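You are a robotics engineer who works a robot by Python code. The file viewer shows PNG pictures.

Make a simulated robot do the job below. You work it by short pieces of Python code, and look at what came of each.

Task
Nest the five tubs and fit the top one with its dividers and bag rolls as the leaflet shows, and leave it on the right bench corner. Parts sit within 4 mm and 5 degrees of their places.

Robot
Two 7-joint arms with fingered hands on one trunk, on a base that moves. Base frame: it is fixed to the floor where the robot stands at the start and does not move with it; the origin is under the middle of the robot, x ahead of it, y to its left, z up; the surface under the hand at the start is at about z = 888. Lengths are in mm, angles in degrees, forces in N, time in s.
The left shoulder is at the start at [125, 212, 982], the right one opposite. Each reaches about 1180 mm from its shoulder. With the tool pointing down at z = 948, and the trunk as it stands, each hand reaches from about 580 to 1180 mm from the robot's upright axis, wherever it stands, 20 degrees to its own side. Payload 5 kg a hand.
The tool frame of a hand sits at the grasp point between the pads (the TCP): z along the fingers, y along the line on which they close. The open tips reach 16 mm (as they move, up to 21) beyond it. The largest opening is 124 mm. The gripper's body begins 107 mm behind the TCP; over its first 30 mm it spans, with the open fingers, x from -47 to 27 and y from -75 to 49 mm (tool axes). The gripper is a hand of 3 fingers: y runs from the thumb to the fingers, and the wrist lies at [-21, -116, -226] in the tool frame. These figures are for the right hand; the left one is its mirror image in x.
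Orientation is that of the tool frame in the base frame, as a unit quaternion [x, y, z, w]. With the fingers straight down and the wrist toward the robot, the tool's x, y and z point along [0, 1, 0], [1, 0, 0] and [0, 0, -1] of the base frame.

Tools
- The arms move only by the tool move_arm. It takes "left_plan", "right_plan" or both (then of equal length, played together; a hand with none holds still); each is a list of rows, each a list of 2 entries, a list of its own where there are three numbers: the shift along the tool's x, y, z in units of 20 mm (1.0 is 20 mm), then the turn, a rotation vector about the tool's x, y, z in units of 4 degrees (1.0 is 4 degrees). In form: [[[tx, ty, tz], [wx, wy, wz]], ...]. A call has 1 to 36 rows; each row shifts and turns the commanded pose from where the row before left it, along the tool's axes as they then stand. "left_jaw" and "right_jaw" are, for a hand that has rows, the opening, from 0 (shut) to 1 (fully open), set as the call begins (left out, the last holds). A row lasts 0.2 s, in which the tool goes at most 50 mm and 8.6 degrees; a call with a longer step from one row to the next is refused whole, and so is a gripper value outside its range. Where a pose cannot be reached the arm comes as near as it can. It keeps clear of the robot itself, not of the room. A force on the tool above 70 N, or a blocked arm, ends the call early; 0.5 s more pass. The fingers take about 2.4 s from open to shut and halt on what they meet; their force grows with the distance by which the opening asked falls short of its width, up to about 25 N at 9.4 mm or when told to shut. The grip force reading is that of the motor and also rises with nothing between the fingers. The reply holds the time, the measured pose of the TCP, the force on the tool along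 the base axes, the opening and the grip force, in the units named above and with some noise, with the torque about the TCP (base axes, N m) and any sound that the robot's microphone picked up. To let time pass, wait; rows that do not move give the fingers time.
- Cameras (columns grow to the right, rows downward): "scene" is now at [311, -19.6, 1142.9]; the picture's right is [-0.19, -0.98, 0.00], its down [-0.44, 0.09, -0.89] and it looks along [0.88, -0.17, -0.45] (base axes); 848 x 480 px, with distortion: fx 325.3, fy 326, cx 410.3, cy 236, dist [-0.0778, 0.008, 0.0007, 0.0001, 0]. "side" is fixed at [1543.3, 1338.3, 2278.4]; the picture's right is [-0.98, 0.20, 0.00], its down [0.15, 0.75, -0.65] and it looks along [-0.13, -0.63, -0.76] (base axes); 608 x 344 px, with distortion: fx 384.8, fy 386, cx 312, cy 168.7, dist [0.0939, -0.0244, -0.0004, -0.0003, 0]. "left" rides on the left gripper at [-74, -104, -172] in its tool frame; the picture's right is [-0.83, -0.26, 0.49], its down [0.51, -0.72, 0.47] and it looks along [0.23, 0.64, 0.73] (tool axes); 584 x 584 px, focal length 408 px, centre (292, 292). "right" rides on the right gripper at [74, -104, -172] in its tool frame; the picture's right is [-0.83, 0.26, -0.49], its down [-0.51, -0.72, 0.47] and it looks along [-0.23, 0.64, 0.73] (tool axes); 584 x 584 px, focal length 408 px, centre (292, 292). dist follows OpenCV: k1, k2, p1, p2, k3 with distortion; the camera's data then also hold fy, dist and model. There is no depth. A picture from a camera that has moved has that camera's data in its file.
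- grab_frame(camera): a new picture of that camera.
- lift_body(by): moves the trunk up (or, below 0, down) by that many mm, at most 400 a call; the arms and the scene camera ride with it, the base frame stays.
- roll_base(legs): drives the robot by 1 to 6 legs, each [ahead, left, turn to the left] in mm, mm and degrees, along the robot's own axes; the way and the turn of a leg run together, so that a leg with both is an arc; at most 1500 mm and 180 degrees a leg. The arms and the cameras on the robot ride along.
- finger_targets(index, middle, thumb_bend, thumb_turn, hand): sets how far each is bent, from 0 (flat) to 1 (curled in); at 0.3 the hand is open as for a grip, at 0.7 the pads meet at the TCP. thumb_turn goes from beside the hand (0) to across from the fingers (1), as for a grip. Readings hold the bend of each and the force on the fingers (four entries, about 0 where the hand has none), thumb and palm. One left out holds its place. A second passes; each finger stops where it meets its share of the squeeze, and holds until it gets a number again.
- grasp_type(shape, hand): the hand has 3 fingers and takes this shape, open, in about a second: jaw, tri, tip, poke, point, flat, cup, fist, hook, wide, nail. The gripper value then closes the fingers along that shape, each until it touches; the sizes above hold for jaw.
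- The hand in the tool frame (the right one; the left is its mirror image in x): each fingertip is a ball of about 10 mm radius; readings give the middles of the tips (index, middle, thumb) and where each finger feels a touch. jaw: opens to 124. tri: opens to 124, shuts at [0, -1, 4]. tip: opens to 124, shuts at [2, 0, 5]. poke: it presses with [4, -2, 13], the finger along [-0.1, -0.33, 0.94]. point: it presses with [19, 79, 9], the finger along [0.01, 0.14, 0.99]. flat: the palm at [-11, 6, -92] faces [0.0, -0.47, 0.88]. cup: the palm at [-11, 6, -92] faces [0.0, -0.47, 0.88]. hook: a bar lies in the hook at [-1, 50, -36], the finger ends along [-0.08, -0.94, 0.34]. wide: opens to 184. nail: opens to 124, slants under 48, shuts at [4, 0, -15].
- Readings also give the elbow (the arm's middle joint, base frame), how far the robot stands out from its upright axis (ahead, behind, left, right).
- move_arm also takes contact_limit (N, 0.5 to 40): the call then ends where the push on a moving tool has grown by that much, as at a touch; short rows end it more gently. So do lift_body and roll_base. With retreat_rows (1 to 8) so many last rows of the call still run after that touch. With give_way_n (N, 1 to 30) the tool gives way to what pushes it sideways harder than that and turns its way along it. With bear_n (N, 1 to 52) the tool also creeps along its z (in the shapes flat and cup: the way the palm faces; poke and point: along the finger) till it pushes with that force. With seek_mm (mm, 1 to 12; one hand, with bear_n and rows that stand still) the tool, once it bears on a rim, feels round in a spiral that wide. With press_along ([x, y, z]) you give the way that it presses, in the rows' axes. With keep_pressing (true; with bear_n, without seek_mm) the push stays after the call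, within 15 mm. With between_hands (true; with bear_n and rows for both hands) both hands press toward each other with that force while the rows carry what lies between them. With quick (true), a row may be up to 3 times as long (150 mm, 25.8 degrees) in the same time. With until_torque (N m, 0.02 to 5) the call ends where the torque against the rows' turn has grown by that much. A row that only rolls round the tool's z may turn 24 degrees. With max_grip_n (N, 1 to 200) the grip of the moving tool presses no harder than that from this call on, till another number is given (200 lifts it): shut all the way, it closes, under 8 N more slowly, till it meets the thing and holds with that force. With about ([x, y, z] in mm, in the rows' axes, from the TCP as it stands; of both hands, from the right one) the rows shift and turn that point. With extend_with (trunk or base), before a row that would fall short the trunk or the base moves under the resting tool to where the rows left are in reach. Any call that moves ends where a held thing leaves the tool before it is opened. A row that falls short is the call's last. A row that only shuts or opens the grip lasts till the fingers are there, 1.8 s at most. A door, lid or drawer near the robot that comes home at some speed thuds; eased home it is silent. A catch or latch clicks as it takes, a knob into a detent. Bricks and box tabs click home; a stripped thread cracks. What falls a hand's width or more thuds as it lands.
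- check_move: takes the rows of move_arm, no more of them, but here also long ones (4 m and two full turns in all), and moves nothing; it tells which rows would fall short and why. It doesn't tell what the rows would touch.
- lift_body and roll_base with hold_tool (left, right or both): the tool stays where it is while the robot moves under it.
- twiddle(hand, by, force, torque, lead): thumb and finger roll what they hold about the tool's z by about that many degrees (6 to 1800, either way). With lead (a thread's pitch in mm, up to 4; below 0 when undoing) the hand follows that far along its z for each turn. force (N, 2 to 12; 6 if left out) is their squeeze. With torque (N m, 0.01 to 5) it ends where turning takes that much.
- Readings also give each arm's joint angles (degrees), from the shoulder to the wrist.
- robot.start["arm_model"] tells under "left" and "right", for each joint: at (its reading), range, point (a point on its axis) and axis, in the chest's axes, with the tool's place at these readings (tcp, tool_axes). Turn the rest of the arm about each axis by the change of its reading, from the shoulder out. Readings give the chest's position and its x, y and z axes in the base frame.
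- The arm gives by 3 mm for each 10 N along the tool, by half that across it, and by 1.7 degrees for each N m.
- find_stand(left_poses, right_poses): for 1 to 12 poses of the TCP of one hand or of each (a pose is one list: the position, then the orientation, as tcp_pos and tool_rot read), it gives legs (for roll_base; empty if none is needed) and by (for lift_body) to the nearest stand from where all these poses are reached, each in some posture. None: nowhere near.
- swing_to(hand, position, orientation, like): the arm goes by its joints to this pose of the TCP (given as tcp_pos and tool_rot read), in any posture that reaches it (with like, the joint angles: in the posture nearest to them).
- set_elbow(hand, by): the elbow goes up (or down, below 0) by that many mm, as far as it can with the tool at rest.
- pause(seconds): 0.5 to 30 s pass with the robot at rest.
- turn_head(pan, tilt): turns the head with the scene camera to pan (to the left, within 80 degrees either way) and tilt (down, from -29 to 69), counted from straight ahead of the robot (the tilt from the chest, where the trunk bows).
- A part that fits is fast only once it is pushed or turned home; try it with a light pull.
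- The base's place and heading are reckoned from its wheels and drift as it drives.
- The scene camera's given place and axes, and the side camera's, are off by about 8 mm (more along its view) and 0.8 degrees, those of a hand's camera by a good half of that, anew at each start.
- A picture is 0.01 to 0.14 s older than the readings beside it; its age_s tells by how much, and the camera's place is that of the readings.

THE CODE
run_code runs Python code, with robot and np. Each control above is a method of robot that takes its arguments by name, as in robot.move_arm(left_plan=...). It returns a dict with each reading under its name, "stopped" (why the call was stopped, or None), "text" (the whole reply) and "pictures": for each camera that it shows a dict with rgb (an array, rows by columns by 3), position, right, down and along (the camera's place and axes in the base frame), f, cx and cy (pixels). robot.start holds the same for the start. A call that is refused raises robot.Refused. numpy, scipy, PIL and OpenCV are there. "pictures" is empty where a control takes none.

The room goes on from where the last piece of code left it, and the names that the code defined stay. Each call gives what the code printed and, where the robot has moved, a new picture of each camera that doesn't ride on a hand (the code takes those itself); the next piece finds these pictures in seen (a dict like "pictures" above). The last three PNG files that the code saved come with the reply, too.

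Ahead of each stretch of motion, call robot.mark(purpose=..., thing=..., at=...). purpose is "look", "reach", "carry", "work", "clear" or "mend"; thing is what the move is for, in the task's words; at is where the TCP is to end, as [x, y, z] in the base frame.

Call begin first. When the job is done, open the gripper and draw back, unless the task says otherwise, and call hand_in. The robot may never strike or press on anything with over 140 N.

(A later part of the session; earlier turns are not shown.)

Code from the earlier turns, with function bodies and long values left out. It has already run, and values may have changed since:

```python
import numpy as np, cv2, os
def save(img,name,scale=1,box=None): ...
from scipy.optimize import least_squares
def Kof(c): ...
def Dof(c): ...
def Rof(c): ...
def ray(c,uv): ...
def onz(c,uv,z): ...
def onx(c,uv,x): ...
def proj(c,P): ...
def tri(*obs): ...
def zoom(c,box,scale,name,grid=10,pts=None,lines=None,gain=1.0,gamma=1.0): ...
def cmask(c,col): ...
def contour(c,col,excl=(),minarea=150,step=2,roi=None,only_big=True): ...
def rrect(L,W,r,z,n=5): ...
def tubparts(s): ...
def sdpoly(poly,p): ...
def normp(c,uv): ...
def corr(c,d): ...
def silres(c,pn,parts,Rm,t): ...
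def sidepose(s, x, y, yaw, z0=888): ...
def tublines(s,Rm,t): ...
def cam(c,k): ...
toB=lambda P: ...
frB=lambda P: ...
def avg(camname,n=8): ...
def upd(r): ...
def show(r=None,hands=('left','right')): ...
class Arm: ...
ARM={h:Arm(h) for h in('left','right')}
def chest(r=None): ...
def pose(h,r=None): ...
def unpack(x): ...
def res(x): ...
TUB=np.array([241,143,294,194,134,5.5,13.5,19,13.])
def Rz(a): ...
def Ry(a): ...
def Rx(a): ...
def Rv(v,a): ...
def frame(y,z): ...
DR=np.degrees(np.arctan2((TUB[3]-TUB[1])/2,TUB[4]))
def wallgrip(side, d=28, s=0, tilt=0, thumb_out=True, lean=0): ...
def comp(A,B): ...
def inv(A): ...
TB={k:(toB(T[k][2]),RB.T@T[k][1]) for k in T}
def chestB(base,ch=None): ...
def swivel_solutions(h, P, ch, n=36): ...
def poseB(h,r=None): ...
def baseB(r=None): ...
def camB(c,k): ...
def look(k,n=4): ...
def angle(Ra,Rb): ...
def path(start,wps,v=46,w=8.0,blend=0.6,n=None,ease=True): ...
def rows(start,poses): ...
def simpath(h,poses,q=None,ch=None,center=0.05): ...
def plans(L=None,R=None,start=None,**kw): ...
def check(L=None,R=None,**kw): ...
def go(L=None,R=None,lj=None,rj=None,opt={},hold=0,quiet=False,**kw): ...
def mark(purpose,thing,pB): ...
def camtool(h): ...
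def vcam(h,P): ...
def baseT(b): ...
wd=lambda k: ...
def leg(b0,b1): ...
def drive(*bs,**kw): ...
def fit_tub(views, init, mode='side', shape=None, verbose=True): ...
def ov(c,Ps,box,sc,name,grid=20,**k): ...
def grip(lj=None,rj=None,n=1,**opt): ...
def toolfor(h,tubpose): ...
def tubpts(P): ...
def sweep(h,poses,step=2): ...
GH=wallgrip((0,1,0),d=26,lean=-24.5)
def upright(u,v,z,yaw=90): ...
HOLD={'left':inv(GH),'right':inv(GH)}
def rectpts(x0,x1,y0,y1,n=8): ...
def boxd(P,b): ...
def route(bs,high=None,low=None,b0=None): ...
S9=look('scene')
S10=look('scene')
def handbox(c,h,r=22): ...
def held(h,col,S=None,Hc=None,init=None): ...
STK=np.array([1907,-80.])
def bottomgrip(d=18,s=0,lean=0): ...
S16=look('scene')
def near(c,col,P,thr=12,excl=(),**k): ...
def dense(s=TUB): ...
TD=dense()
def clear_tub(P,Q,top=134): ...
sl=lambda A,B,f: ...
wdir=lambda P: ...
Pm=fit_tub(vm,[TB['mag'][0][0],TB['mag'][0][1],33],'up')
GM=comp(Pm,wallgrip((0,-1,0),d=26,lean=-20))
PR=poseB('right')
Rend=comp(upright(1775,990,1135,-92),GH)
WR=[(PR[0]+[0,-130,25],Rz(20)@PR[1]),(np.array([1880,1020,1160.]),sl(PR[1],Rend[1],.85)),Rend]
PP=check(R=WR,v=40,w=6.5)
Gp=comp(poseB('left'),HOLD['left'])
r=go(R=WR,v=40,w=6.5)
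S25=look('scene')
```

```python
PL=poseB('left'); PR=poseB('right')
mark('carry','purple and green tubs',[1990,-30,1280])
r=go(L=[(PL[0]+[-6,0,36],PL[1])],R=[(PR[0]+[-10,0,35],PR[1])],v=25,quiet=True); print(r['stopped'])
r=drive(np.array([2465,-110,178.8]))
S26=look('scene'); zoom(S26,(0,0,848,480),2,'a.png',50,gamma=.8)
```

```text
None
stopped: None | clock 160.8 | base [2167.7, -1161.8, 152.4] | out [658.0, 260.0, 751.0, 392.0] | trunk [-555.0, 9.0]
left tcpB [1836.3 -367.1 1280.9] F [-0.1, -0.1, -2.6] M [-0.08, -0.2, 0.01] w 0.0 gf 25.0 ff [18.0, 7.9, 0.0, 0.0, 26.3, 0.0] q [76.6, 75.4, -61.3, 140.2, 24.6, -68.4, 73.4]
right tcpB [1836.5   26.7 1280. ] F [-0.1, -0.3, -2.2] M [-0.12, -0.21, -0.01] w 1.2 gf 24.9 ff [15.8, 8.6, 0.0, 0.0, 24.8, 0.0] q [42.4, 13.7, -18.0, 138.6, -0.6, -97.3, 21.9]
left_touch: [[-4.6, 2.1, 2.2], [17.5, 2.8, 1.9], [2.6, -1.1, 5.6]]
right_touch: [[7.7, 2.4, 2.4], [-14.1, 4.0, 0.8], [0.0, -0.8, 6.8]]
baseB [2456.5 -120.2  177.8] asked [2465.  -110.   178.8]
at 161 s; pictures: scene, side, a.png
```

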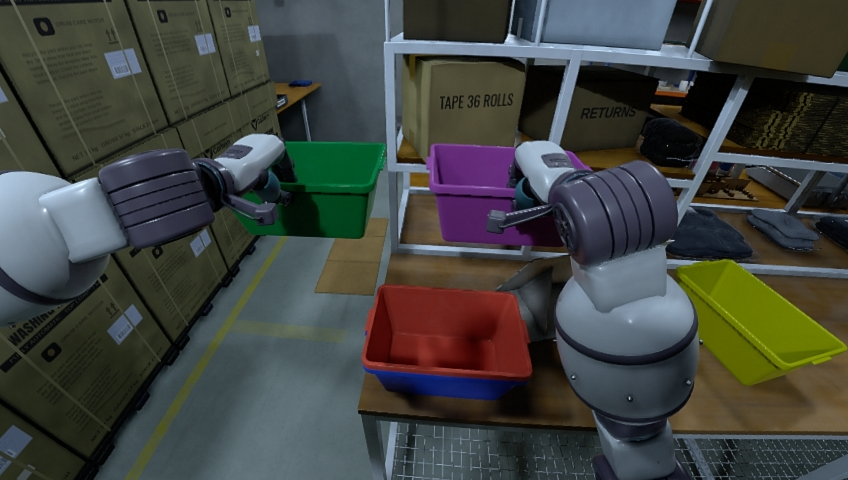

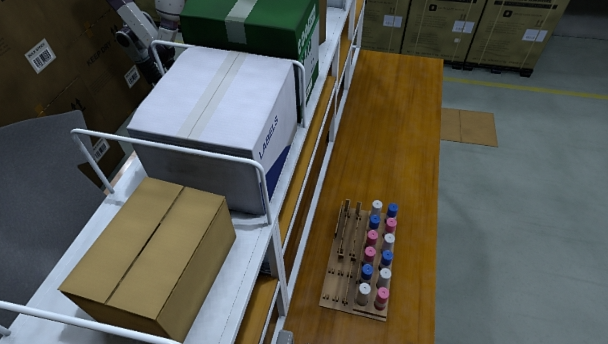

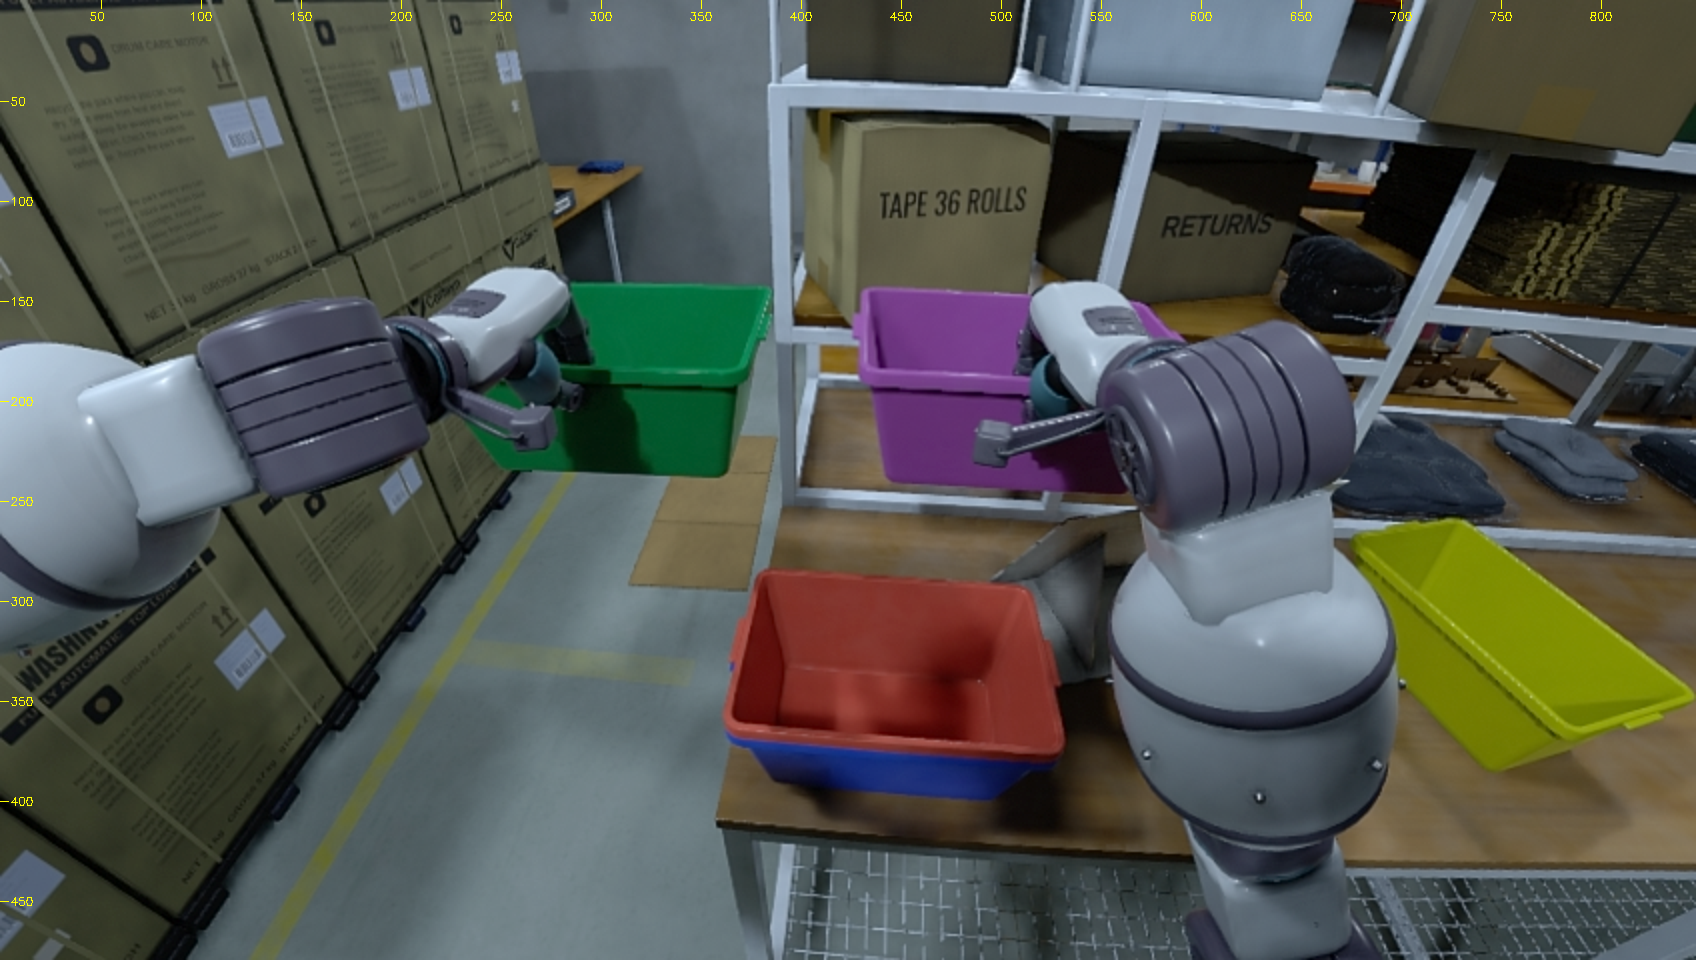

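```python
_cm=cmask
def cmask(c,col):
    if '+' in col:
        m=np.max([_cm(c,k) for k in col.split('+')],0); return cv2.morphologyEx(m,cv2.MORPH_CLOSE,np.ones((3,3),np.uint8))
    return _cm(c,col)
def stackparts(n,p,s=None):
    s=TUB if s is None else s
    body,rim=tubparts(s); rim=rim.copy(); rim[:20,2]+=(n-1)*p; return body,rim
def fit_stack(views,x0,n,pitch=None,thr=6):
    x=np.r_[x0,pitch or 14.]
    for t in(thr*2.5,thr):
        V=[]
        for c,p in views:
            pn=normp(c,p); V.append((c,pn[np.abs(silres(c,pn,stackparts(n,x[3]),Rz(x[2]),np.r_[x[:2],888]))<t*(1 if c['k']=='scene' else 2.5)]))
        f=lambda x: np.r_[np.concatenate([silres(c,pn,stackparts(n,x[3]),Rz(x[2]),np.r_[x[:2],888]) for c,pn in V]),(x[3]-(pitch or 14))*(100 if pitch else .01)]
        so=least_squares(f,x,loss='cauchy'); x=so.x
    print('stack',x,'res',np.median(np.abs(so.fun)).round(2),len(so.fun)); return x
def stacklines(x,n):
    P=upright(x[0],x[1],888,x[2]); Q=upright(x[0],x[1],888+(n-1)*x[3],x[2]); return tublines(TUB,P[1],P[0])+tublines(TUB,Q[1],Q[0])[1:2]
xs=fit_stack([(S26,contour(S26,'red+blue',roi=(340,270,550,410)))],[1900,-80,-91],2)
print(onz(S26,[(358,410),(700,432)],888))
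d=xs[:2]-STK
mark('carry','purple tub',[1990,-50,1280])
r=drive(np.array([2592+d[0],-190+d[1],178.3]))
S27=look('scene')
xs=fit_stack([(S27,contour(S27,'red+blue',roi=(360,240,580,400)))],xs[:3],2)
zoom(S27,(250,100,750,420),3.5,'a.png',20,lines=[proj(S27,L) for L in stacklines(xs,2)])
```

```text
stack [1903.8  -78.7  -91.7   12.9] res 0.37 235
[[2014.5 -248.9  888. ]
 [2039.9  442.9  888. ]]
stopped: None | clock 162.8 | base [2254.6, -1279.6, 152.4] | out [659.0, 260.0, 750.0, 392.0] | trunk [-555.0, 9.0]
left tcpB [1967.2 -436.1 1281.3] F [-0.5, 0.2, -2.7] M [-0.1, -0.2, -0.03] w 0.0 gf 25.4 ff [17.9, 7.9, 0.0, 0.1, 26.4, 0.0] q [76.5, 75.4, -61.3, 140.2, 24.6, -68.4, 73.4]
right tcpB [1969.9  -42.6 1279.7] F [-0.4, 0.5, -2.8] M [-0.13, -0.19, 0.02] w 0.8 gf 24.6 ff [15.5, 8.3, 0.0, 0.0, 24.1, 0.0] q [42.3, 13.7, -18.0, 138.6, -0.6, -97.3, 21.9]
left_touch: [[-4.6, 2.8, 1.6], [16.5, 3.2, 2.9], [3.6, -1.2, 6.1]]
right_touch: [[8.3, 3.2, 2.3], [-15.7, 3.1, 1.2], [0.1, -0.9, 6.0]]
baseB [2585.5 -189.4  177.8] asked [2588.8 -188.7  178.3]
stack [1903.3  -79.1  -91.5   11.2] res 0.42 203
at 163 s; pictures: scene, side, a.png
```

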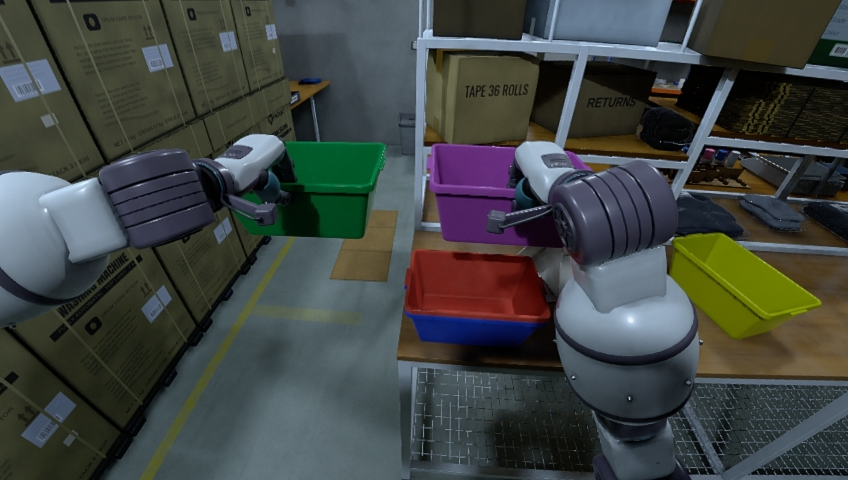

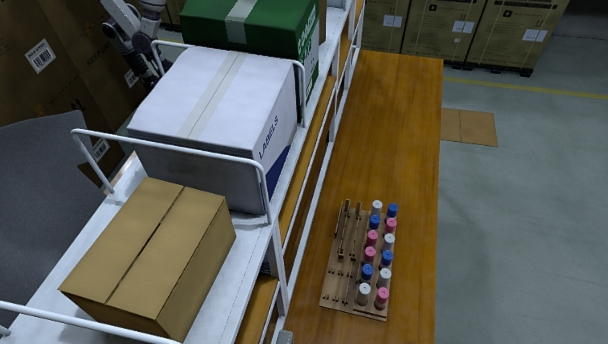

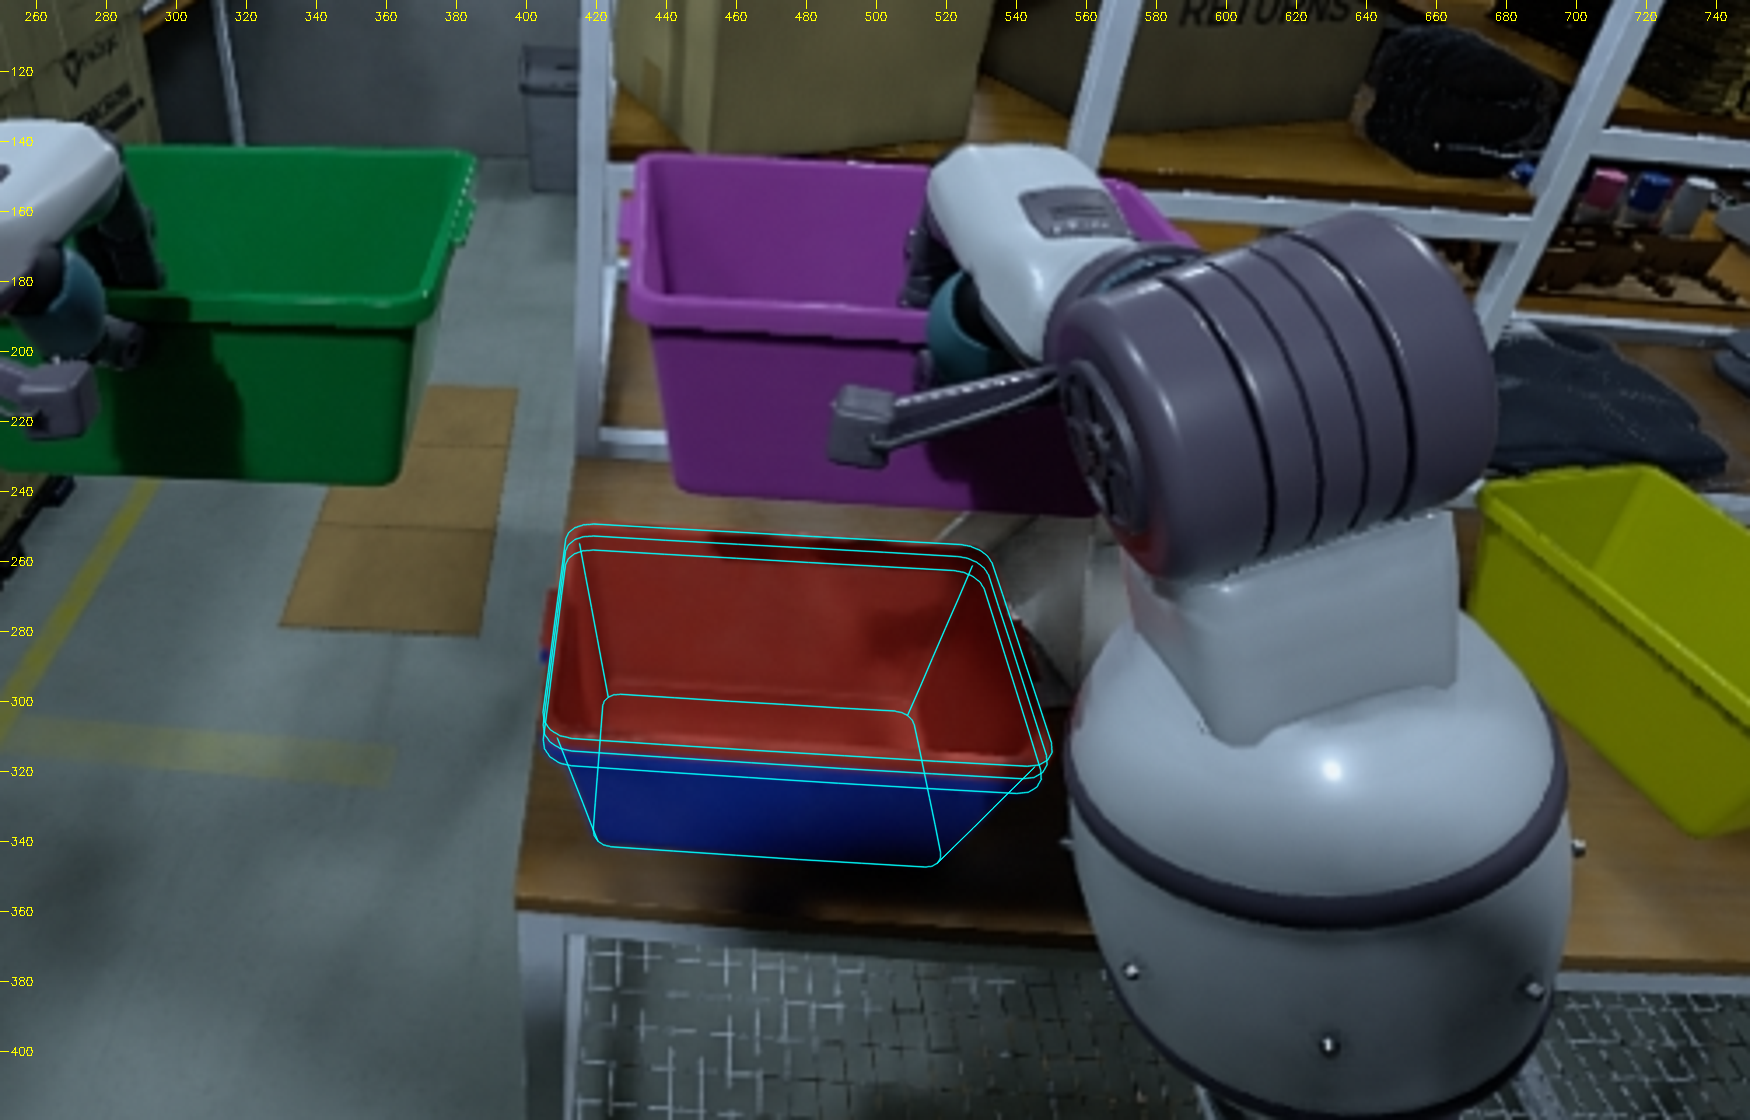

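```python
STK=xs[:2].copy(); SY=xs[2]; PITCH=13.5
held('right','mag')
def nestpath(h,k,ztop):
    z=888+PITCH*(k-1)
    Pe=toolfor(h,upright(*STK,z+49,SY)); Pe=(np.array([Pe[0][0],Pe[0][1],z+134+30.5]),Pe[1])
    return [toolfor(h,upright(*STK,ztop,SY)),(Pe[0]+[0,0,45],Pe[1]),Pe+(0.6,)]
WR=nestpath('right',2,1140); print([w[0] for w in WR])
mark('carry','purple tub',WR[-1][0])
r=go(R=WR,v=36)
R28=look('right'); zoom(R28,(0,150,450,584),2.2,'b.png',20,gain=1.4)
if not r['stopped'] and abs(r['right_wrist_force'][2]+2.4)<3.5:
    mark('clear','purple tub',WR[-1][0]); r=grip(rj=0.42)
    R29=look('right'); zoom(R29,(0,150,450,584),2.2,'c.png',20,gain=1.4)
```

```text
fit [-2.9  0.2  0.6 -0.2  0.6 -0.2] med res 0.86 n 816
mag origin [1878.7  -43.1 1170.6] up [-0.  0.  1.] yaw -90.3 grip in tub [  0.9  92.8 107.7]
[array([1996. ,  -82.4, 1247.7]), array([1996. ,  -82.4, 1111. ]), array([1996. ,  -82.4, 1066. ])]
stopped: None | clock 165.1 | base [2254.6, -1279.6, 152.4] | out [644.0, 260.0, 750.0, 431.0] | trunk [-555.0, 9.0]
right tcpB [1995.   -83.2 1067.6] F [-0.6, -0.5, -1.7] M [-0.12, -0.19, -0.01] w 0.8 gf 25.4 ff [15.7, 7.8, 0.1, 0.1, 23.8, 0.0] q [17.3, 18.3, -29.0, 135.1, -20.5, -71.5, 34.6]
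left_touch: [[-4.0, 3.3, 2.2], [16.6, 3.4, 2.0], [3.7, -0.8, 6.0]]
right_touch: [[8.1, 3.1, 2.0], [-16.9, 3.2, 0.9], [0.1, -1.2, 6.3]]
right joints allow a turn about the tool's z of: [110.0, -310.0]
right 9 rows, err [-0.9 -0.8  1.6] 0.4
stopped: None | clock 166.9 | base [2254.6, -1279.6, 152.4] | out [647.0, 260.0, 750.0, 431.0] | trunk [-555.0, 9.0]
right tcpB [1995.1  -83.  1067.2] F [0.8, -0.4, -0.3] M [0.02, 0.03, -0.02] w 52.8 gf 0.0 ff [0.0, 0.1, 0.1, 0.0, 0.0, 0.1] q [17.3, 18.3, -29.0, 135.1, -20.5, -71.5, 34.5]
left_mean force: [-0.08, -0.04, -2.31]
left_touch: [[-4.3, 2.1, 1.5], [17.4, 3.5, 1.2], [1.5, -2.0, 5.1]]
right_mean force: [0.14, -0.21, -1.19]
right joints allow a turn about the tool's z of: [110.0, -310.0]
right tips [[7.7, 35.6, 4.8], [-16.5, 34.7, 4.3], [1.8, -38.1, 3.4]] bend [0.53, 0.53, 0.51, 1.0]
at 167 s; pictures: scene, side, b.png, c.png
```

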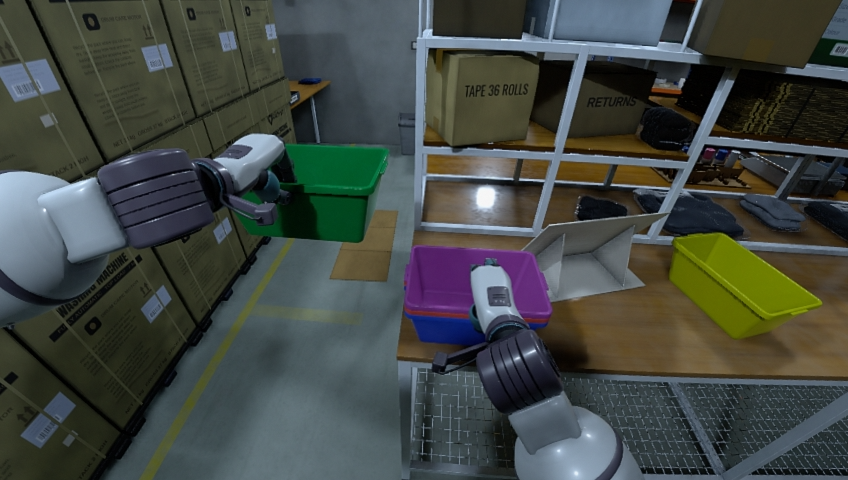

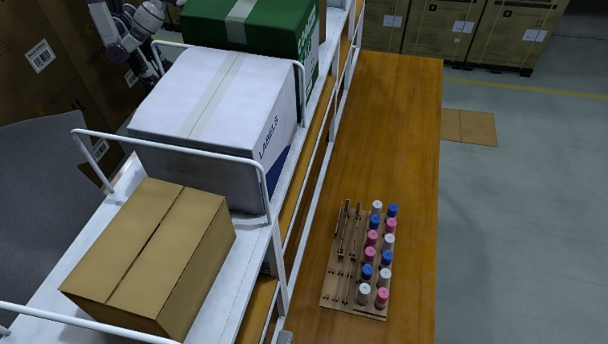

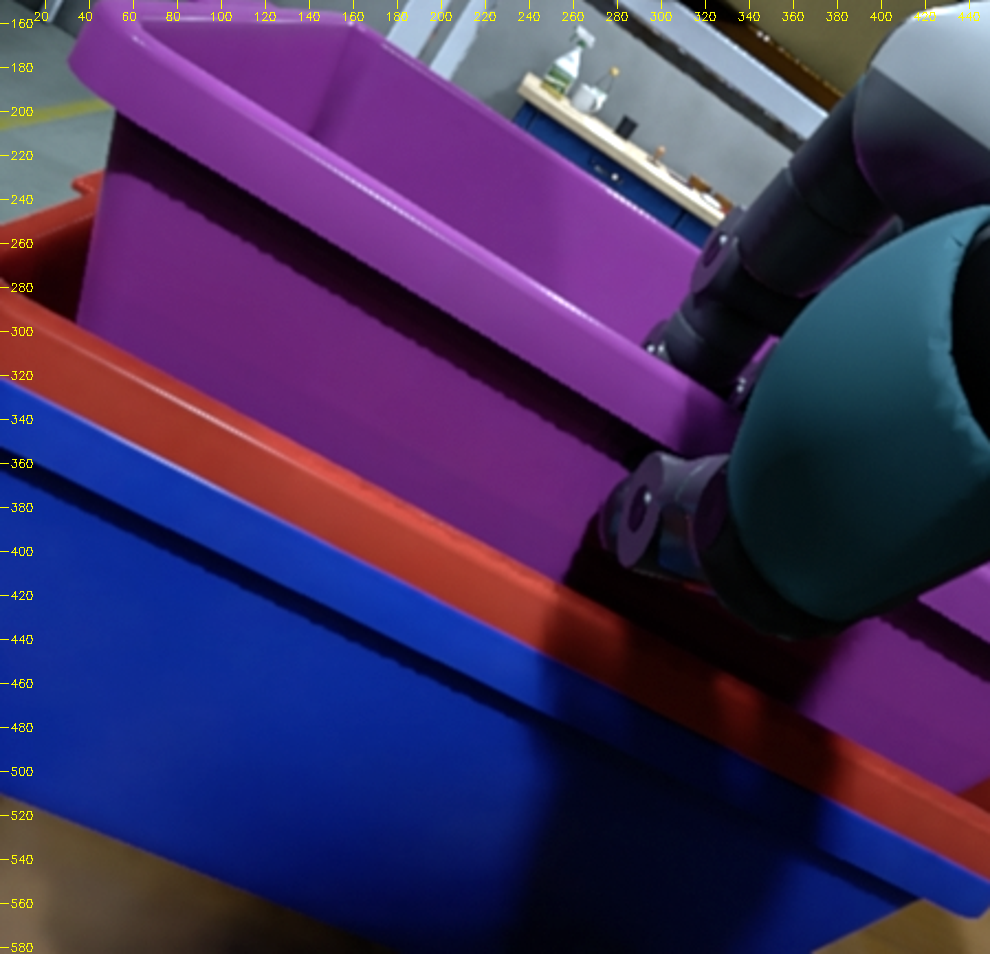

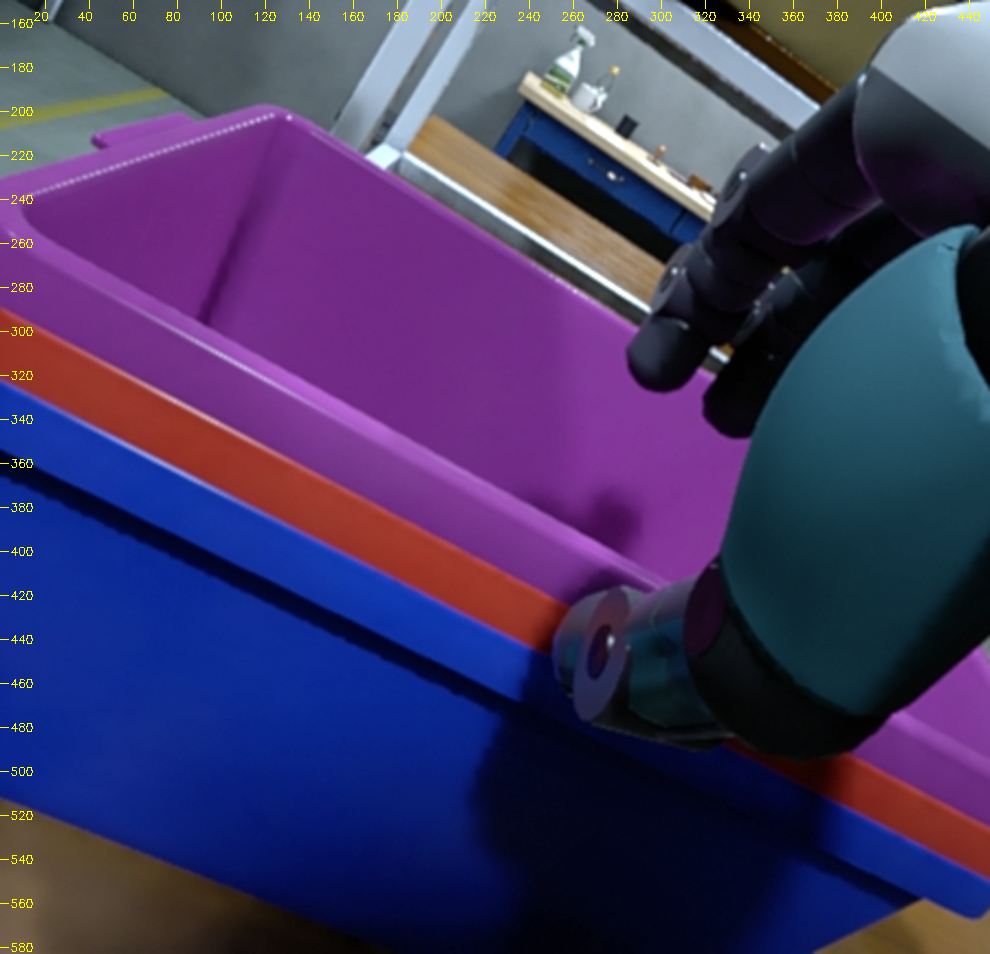

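```python
S30=look('scene')
TB['olive']=fit_tub([(S30,contour(S30,'olive',[(800,295,830,320)],roi=(660,220,848,350)))],[1800,660,12],'up')
GO=comp(TB['olive'],wallgrip((0,-1,0),d=26,lean=-20)); wdo=TB['olive'][1]@np.array([0,-np.sin(np.radians(DR)),np.cos(np.radians(DR))])
held('left','green',S30)
PR=poseB('right'); PL=poseB('left')
WR=[(PR[0]+[8,0,55],PR[1]),(np.array([2000,130,1150.]),Rz(-10)@PR[1]),(np.array([1930,400,1140.]),Rz(-50)@PR[1]),(GO[0]+wdo*70,GO[1])]
WL=[(PL[0]+[5,30,0],PL[1],0.25),toolfor('left',upright(*STK,1135,SY))]
PP=check(L=WL,R=WR+[GO],v=42,w=7.5)
PP=plans(L=WL,R=WR,v=42,w=7.5)[1]
for (q,ep,er,pts),P,Q in list(zip(simpath('right',PP['right'],center=0.02),PP['right'],PP['left']))[::2]:
    print(P[0],q.round(),round(ep),pts[3].round(),pts[5].round(),'cam',vcam('right',P)['position'].round(),'| green vmax',tubpts(comp(Q,HOLD['left'])).max(0)[1].round())
```

```text
fit [1810.3  654.    13.6] med res 0.7 n 178
fit [ 5.  -1.8 -3.2 -1.7 -2.3 -1. ] med res 0.79 n 766
green origin [1875.9 -438.6 1167. ] up [-0.  0.  1.] yaw -92.9 grip in tub [ -5.8  95.  110.2]
21 rows: every row is in reach
left fingertips at the last pose, as now bent (base frame): [[1768.0, -919.0, 1248.0], [1758.0, -938.0, 1247.0], [1776.0, -931.0, 1240.0]]
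right fingertips at the last pose, as now bent (base frame): [[1898.0, -242.0, 1016.0], [1922.0, -248.0, 1015.0], [1892.0, -307.0, 980.0]]
[1998.2  -82.7 1088.9] [ 19.  18. -29. 137. -19. -75.  33.] 0 [2479.  159.  922.] [2226.  -73. 1203.] cam [2182. -164. 1161.] | green vmax -277.0
[2002.4  -37.1 1128.2] [ 21.  20. -24. 140. -14. -79.  31.] 0 [2463.  180.  933.] [2230.  -36. 1242.] cam [2183. -125. 1200.] | green vmax -266.0
[2001.2   44.5 1138.8] [ 19.  26. -14. 141.  -7. -78.  32.] 0 [2483.  228.  948.] [2228.   30. 1252.] cam [2175.  -55. 1211.] | green vmax -250.0
[1998.3  126.1 1148.3] [ 17.  31.  -5. 140.  -2. -77.  33.] 0 [2503.  269.  965.] [2224.   94. 1262.] cam [2164.   13. 1220.] | green vmax -210.0
[1980.2  206.4 1147.2] [ 17.  31.  -1. 135.  -6. -78.  35.] 0 [2498.  272.  969.] [2196.  133. 1261.] cam [2122.   64. 1219.] | green vmax -159.0
[1959.4  286.5 1144.2] [ 20.  30.   2. 128. -13. -80.  37.] 0 [2478.  269.  971.] [2155.  170. 1258.] cam [2069.  118. 1216.] | green vmax -108.0
[1938.5  366.6 1141.1] [ 24.  29.   4. 120. -20. -81.  40.] 0 [2448.  265.  978.] [2106.  212. 1255.] cam [2011.  179. 1213.] | green vmax -57.0
[1906.3  437.7 1122.1] [ 30.  28.   5. 107. -27. -81.  44.] 0 [2406.  257.  990.] [2041.  257. 1241.] cam [1941.  242. 1199.] | green vmax -6.0
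[1865.7  502.3 1091.5] [ 38.  26.   5.  91. -34. -79.  50.] 0 [2353.  246. 1013.] [1965.  306. 1219.] cam [1865.  307. 1177.] | green vmax 44.0
[1835.3  550.6 1068.6] [ 46.  25.   5.  76. -39. -78.  56.] 0 [2307.  241. 1044.] [1907.  347. 1203.] cam [1808.  360. 1160.] | green vmax 76.0
at 167 s; pictures: scene, side
```

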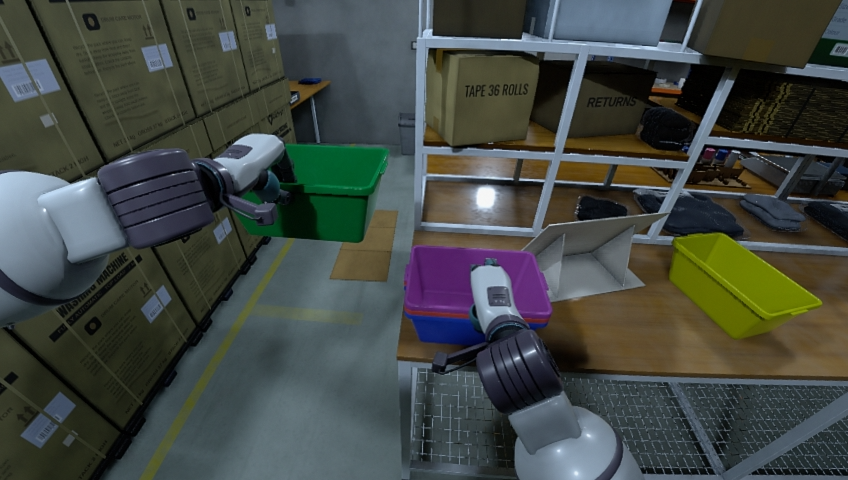

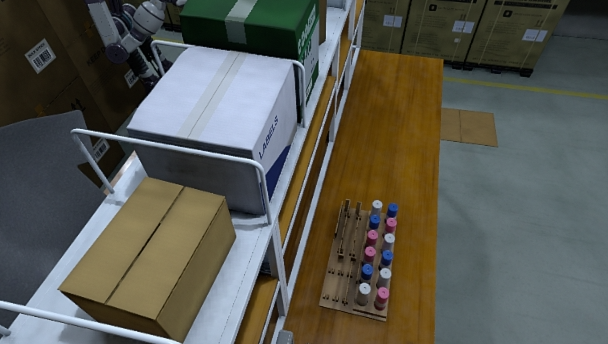

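```python
WL=[(PL[0]+[5,30,0],PL[1],0.3)]+nestpath('left',3,1130)
mark('carry','green tub',WL[-1][0])
pl,PP=plans(L=WL,R=WR,v=42,w=7.5)
PPr=path(PR,WR,v=42,w=7.5); n=len(PP['left']); print(n,len(PPr))
PPr=PPr+[PPr[-1]]*(n-len(PPr))
r=upd(robot.move_arm(left_plan=pl['left_plan'],right_plan=rows(PR,PPr))); show()
L31=look('left'); R31=look('right'); S31=look('scene')
zoom(L31,(134,150,584,584),2.2,'a.png',20,gain=1.4)
Po=fit_tub([near(R31,'olive',TB['olive'],20,[(245,270,440,520)]),near(S31,'olive',TB['olive'],4,[(800,295,830,320)])],[TB['olive'][0][0],TB['olive'][0][1],13],'up')
ov(R31,[Po],(0,0,584,584),1.8,'b.png',50)
```

```text
19 19
stopped: None | clock 171.8 | base [2254.6, -1279.6, 152.4] | out [814.0, 260.0, 437.0, 770.0] | trunk [-555.0, 9.0]
left tcpB [1998.7  -77.6 1077.5] F [0.1, -0.4, -1.7] M [-0.11, -0.19, -0.01] w 0.0 gf 24.7 ff [16.7, 7.0, 0.1, 0.0, 24.2, 0.1] q [70.6, 23.3, -89.3, 125.3, -12.6, -102.7, 88.5]
right tcpB [1836.2  552.6 1071.1] F [0.5, 0.2, -0.6] M [0.01, 0.02, 0.01] w 52.7 gf 0.0 ff [0.0, 0.0, 0.0, 0.1, 0.0, 0.0] q [45.4, 27.0, 2.4, 76.1, -36.9, -78.4, 57.0]
left_touch: [[-3.6, 2.1, 1.0], [17.0, 2.5, 2.7], [3.0, -1.5, 4.5]]
left joints allow a turn about the tool's z of: [120.0, -90.0]
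right joints allow a turn about the tool's z of: [90.0, -180.0]
fit [1811.6  654.2   12.7] med res 0.68 n 492
at 172 s; pictures: scene, side, a.png, b.png
```

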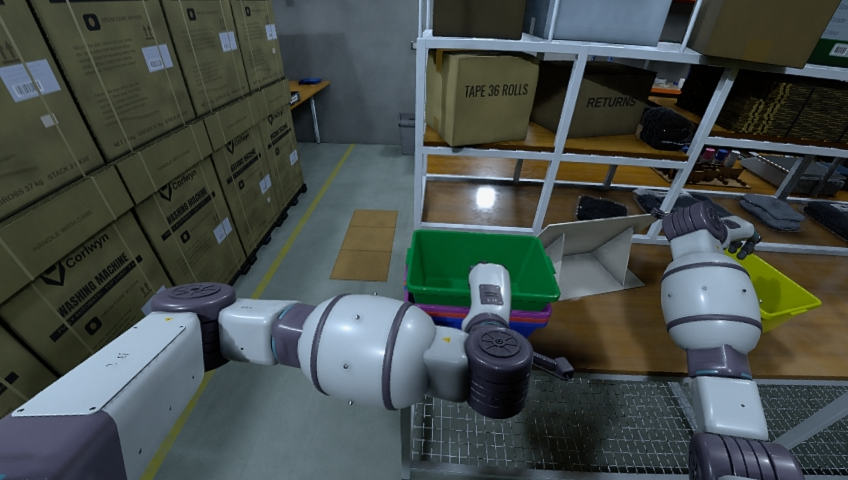

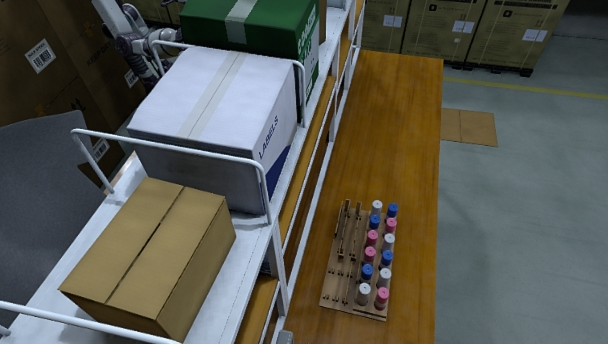

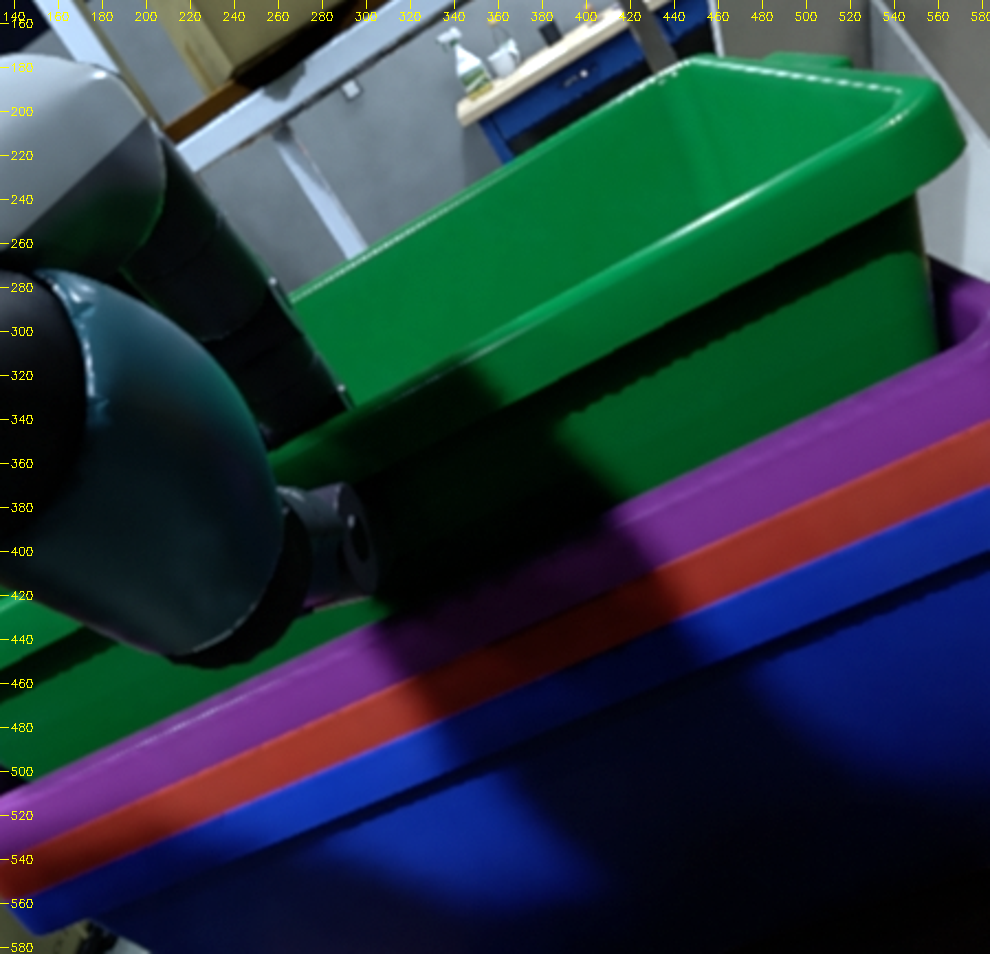

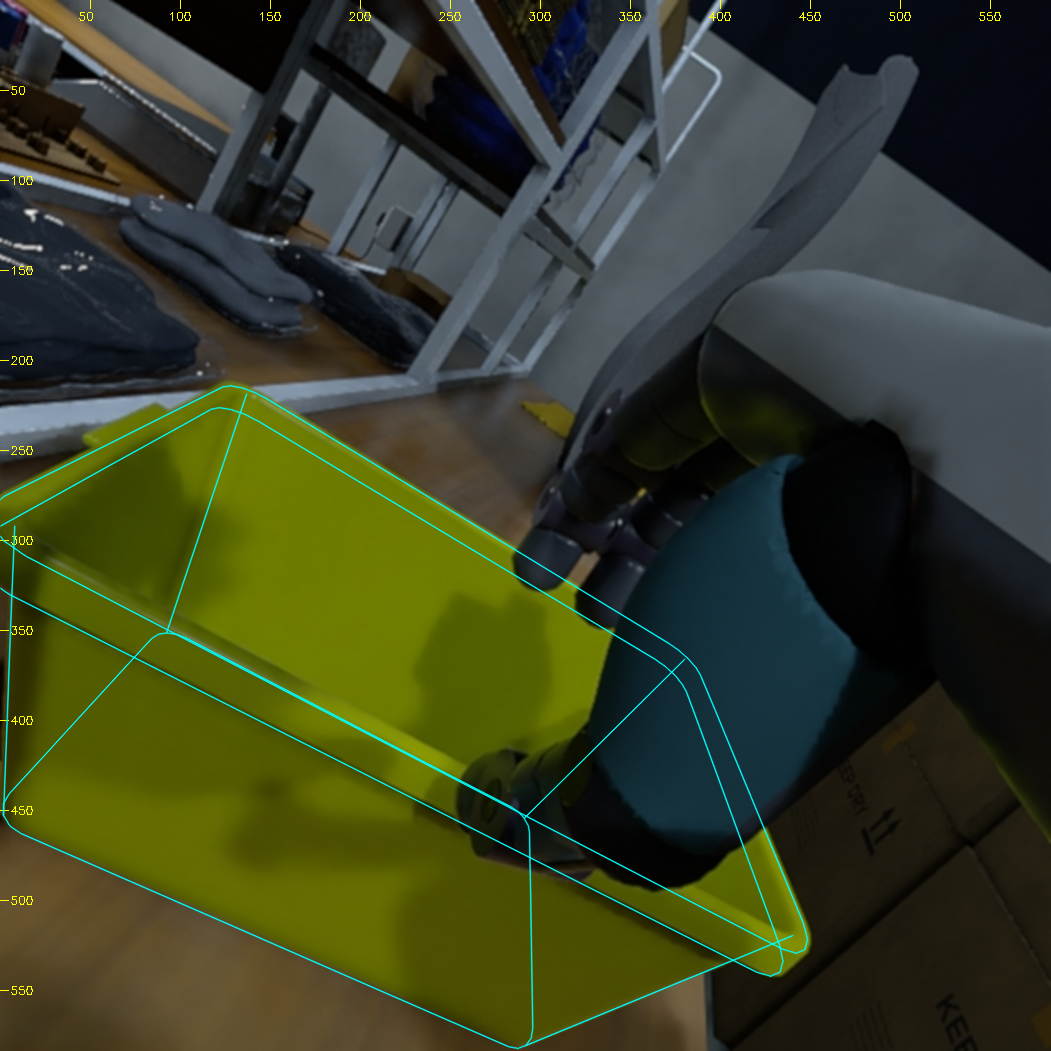

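```python
TB['olive']=Po; GO=comp(Po,wallgrip((0,-1,0),d=26,lean=-20))
mark('reach','olive tub',GO[0])
PL=poseB('left')
r=go(L=[PL],R=[GO],v=22,blend=0.5,lj=0.42)
if not r['stopped'] and np.linalg.norm(r['right_wrist_force'])<3:
    r=grip(rj=0)
    if r['right_finger forces'][4]<15: r=grip(rj=0,n=2)
    show()
L32=look('left'); zoom(L32,(134,150,584,584),2,'a.png',20,gain=1.4)
def endgrip(sign,tilt=0,lean=-4,zt=106,s=0):
    # pose in the bottom tub's frame, thumb outside on the end wall sign*X
    a=np.radians(11.2); n=np.array([sign,0,0.]); Z=np.array([0,0,1.])
    x=120.5+zt*np.tan(a)-6.5
    R=frame(-n*np.cos(a)+Z*np.sin(a),-n*np.sin(a)-Z*np.cos(a))@Ry(tilt)@Rx(lean)
    return n*x+Z*zt+np.array([0,s,0])-R[:,2]*4.5,R
b=baseB()
for tilt in(0,15,30):
  for nm,P in(('pick',upright(*STK,888,SY)),('carry',upright(b[0]-560,b[1]+20,960,SY))):
    out=[]
    for h,sg in(('left',1),('right',-1)):
        G=comp(P,endgrip(sg,tilt*(-1 if h=='left' else 1))); W=G[0]+G[1]@np.array([0,-116,-226]); 
        cp=chestB(b); p,R=comp(inv(cp),G)
        q,ep,er=ARM[h].ik(p,R,[20,15,-5,115,60,-80,100],it=60)
        out.append((h,W.round(),q.round(),round(ep),(cp[0]+cp[1]@ARM[h].fk(q)[2][3]).round()))
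    print(tilt,nm,*out,sep='\n   ')
```

```text
stopped: None | clock 173.9 | base [2254.6, -1279.6, 152.4] | out [822.0, 260.0, 436.0, 779.0] | trunk [-555.0, 9.0]
left tcpB [1998.6  -77.9 1077.6] F [-0.3, 0.5, 0.1] M [0.01, -0.01, 0.01] w 52.4 gf 0.0 ff [0.0, 0.0, 0.1, 0.0, 0.0, 0.0] q [70.5, 23.2, -89.3, 125.2, -12.8, -103.0, 88.5]
right tcpB [1831.2  562.2 1001. ] F [-0.7, 0.0, -0.5] M [-0.01, 0.02, 0.02] w 52.7 gf 0.0 ff [0.1, 0.0, 0.0, 0.0, 0.0, 0.0] q [44.2, 26.1, 1.6, 69.0, -39.5, -74.3, 64.1]
left joints allow a turn about the tool's z of: [120.0, -90.0]
right joints allow a turn about the tool's z of: [70.0, -170.0]
left 5 rows, err [-0.1 -0.4  0.1] 0.3
right 5 rows, err [-0.9 -0.9  1.1] 0.6
stopped: None | clock 176.4 | base [2254.6, -1279.6, 152.4] | out [822.0, 260.0, 436.0, 763.0] | trunk [-555.0, 9.0]
right tcpB [1830.8  562.3  999.2] F [-0.2, -0.5, 0.3] M [-0.11, 0.0, 0.06] w 2.0 gf 25.3 ff [10.2, 7.4, 0.0, 0.1, 18.0, 0.1] q [44.2, 26.1, 1.6, 69.0, -39.4, -74.3, 64.1]
left_mean force: [0.05, -0.15, -0.14]
right_mean force: [0.08, -0.08, -0.01]
right_touch: [[8.2, 0.9, 0.8], [-15.8, 0.5, 1.7], [-0.2, -1.5, 5.4]]
right joints allow a turn about the tool's z of: [70.0, -170.0]
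right tips [[8.0, 8.1, 4.1], [-14.8, 8.4, 3.9], [0.6, -9.5, 3.2]] bend [0.71, 0.7, 0.69, 1.0]
stopped: None | clock 176.4 | base [2254.6, -1279.6, 152.4] | out [822.0, 260.0, 436.0, 763.0] | trunk [-555.0, 9.0]
left tcpB [1998.5  -77.7 1077.6] F [-0.2, -0.6, -0.1] M [0.03, -0.02, -0.02] w 52.4 gf 0.0 ff [0.0, 0.1, 0.0, 0.0, 0.0, 0.0] q [70.6, 23.2, -89.3, 125.2, -12.8, -103.1, 88.5]
right tcpB [1830.8  562.3  999.2] F [-0.2, -0.5, 0.3] M [-0.11, 0.0, 0.06] w 2.0 gf 25.3 ff [10.2, 7.4, 0.0, 0.1, 18.0, 0.1] q [44.2, 26.1, 1.6, 69.0, -39.4, -74.3, 64.1]
left_mean force: [0.05, -0.15, -0.14]
right_mean force: [0.08, -0.08, -0.01]
right_touch: [[8.2, 0.9, 0.8], [-15.8, 0.5, 1.7], [-0.2, -1.5, 5.4]]
right joints allow a turn about the tool's z of: [70.0, -170.0]
0
   pick
   ('left', array([1895., -386., 1186.]), array([ 48.,  22., -26.,  87.,  82., -86., -56.]), 0, array([2255., -557., 1039.]))
   ('right', array([1911.,  228., 1186.]), array([ 46.,  30., -16.,  81.,  88., -96., -68.]), 0, array([2312.,  262., 1056.]))
0
   carry
   ('left', array([2017., -477., 1258.]), array([ 37.,  32., -14., 110.,  89., -92., -46.]), 0, array([2334., -643., 1026.]))
   ('right', array([2034.,  138., 1258.]), array([ 38.,  32., -15., 109.,  89., -93., -47.]), 0, array([2365.,  275., 1026.]))
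15
   pick
   ('left', array([1838., -383., 1179.]), array([ 53.,  18., -26.,  75.,  86., -96., -53.]), 0, array([2221., -523., 1059.]))
   ('right', array([1854.,  228., 1179.]), array([  53.,   26.,  -19.,   68.,   89., -106.,  -64.]), 0, array([2267.,  236., 1080.]))
15
   carry
   ('left', array([1960., -474., 1251.]), array([  42.,   28.,  -15.,  101.,   94., -102.,  -40.]), 0, array([2301., -610., 1029.]))
   ('right', array([1976.,  138., 1251.]), array([  43.,   28.,  -16.,   99.,   94., -103.,  -41.]), 0, array([2328.,  245., 1031.]))
30
   pick
   ('left', array([1784., -378., 1157.]), array([  58.,   14.,  -26.,   60.,   90., -105.,  -50.]), 0, array([2190., -488., 1085.]))
   ('right', array([1800.,  225., 1157.]), array([  64.,   29.,  -39.,   53.,  105., -108.,  -62.]), 0, array([2225.,  245., 1143.]))
30
   carry
   ('left', array([1907., -468., 1229.]), array([  48.,   32.,  -26.,   91.,  106., -103.,  -35.]), 0, array([2271., -628., 1067.]))
   ('right', array([1923.,  135., 1229.]), array([  50.,   32.,  -27.,   90.,  106., -103.,  -36.]), 0, array([2300.,  268., 1072.]))
at 176 s; pictures: scene, side, a.png
```

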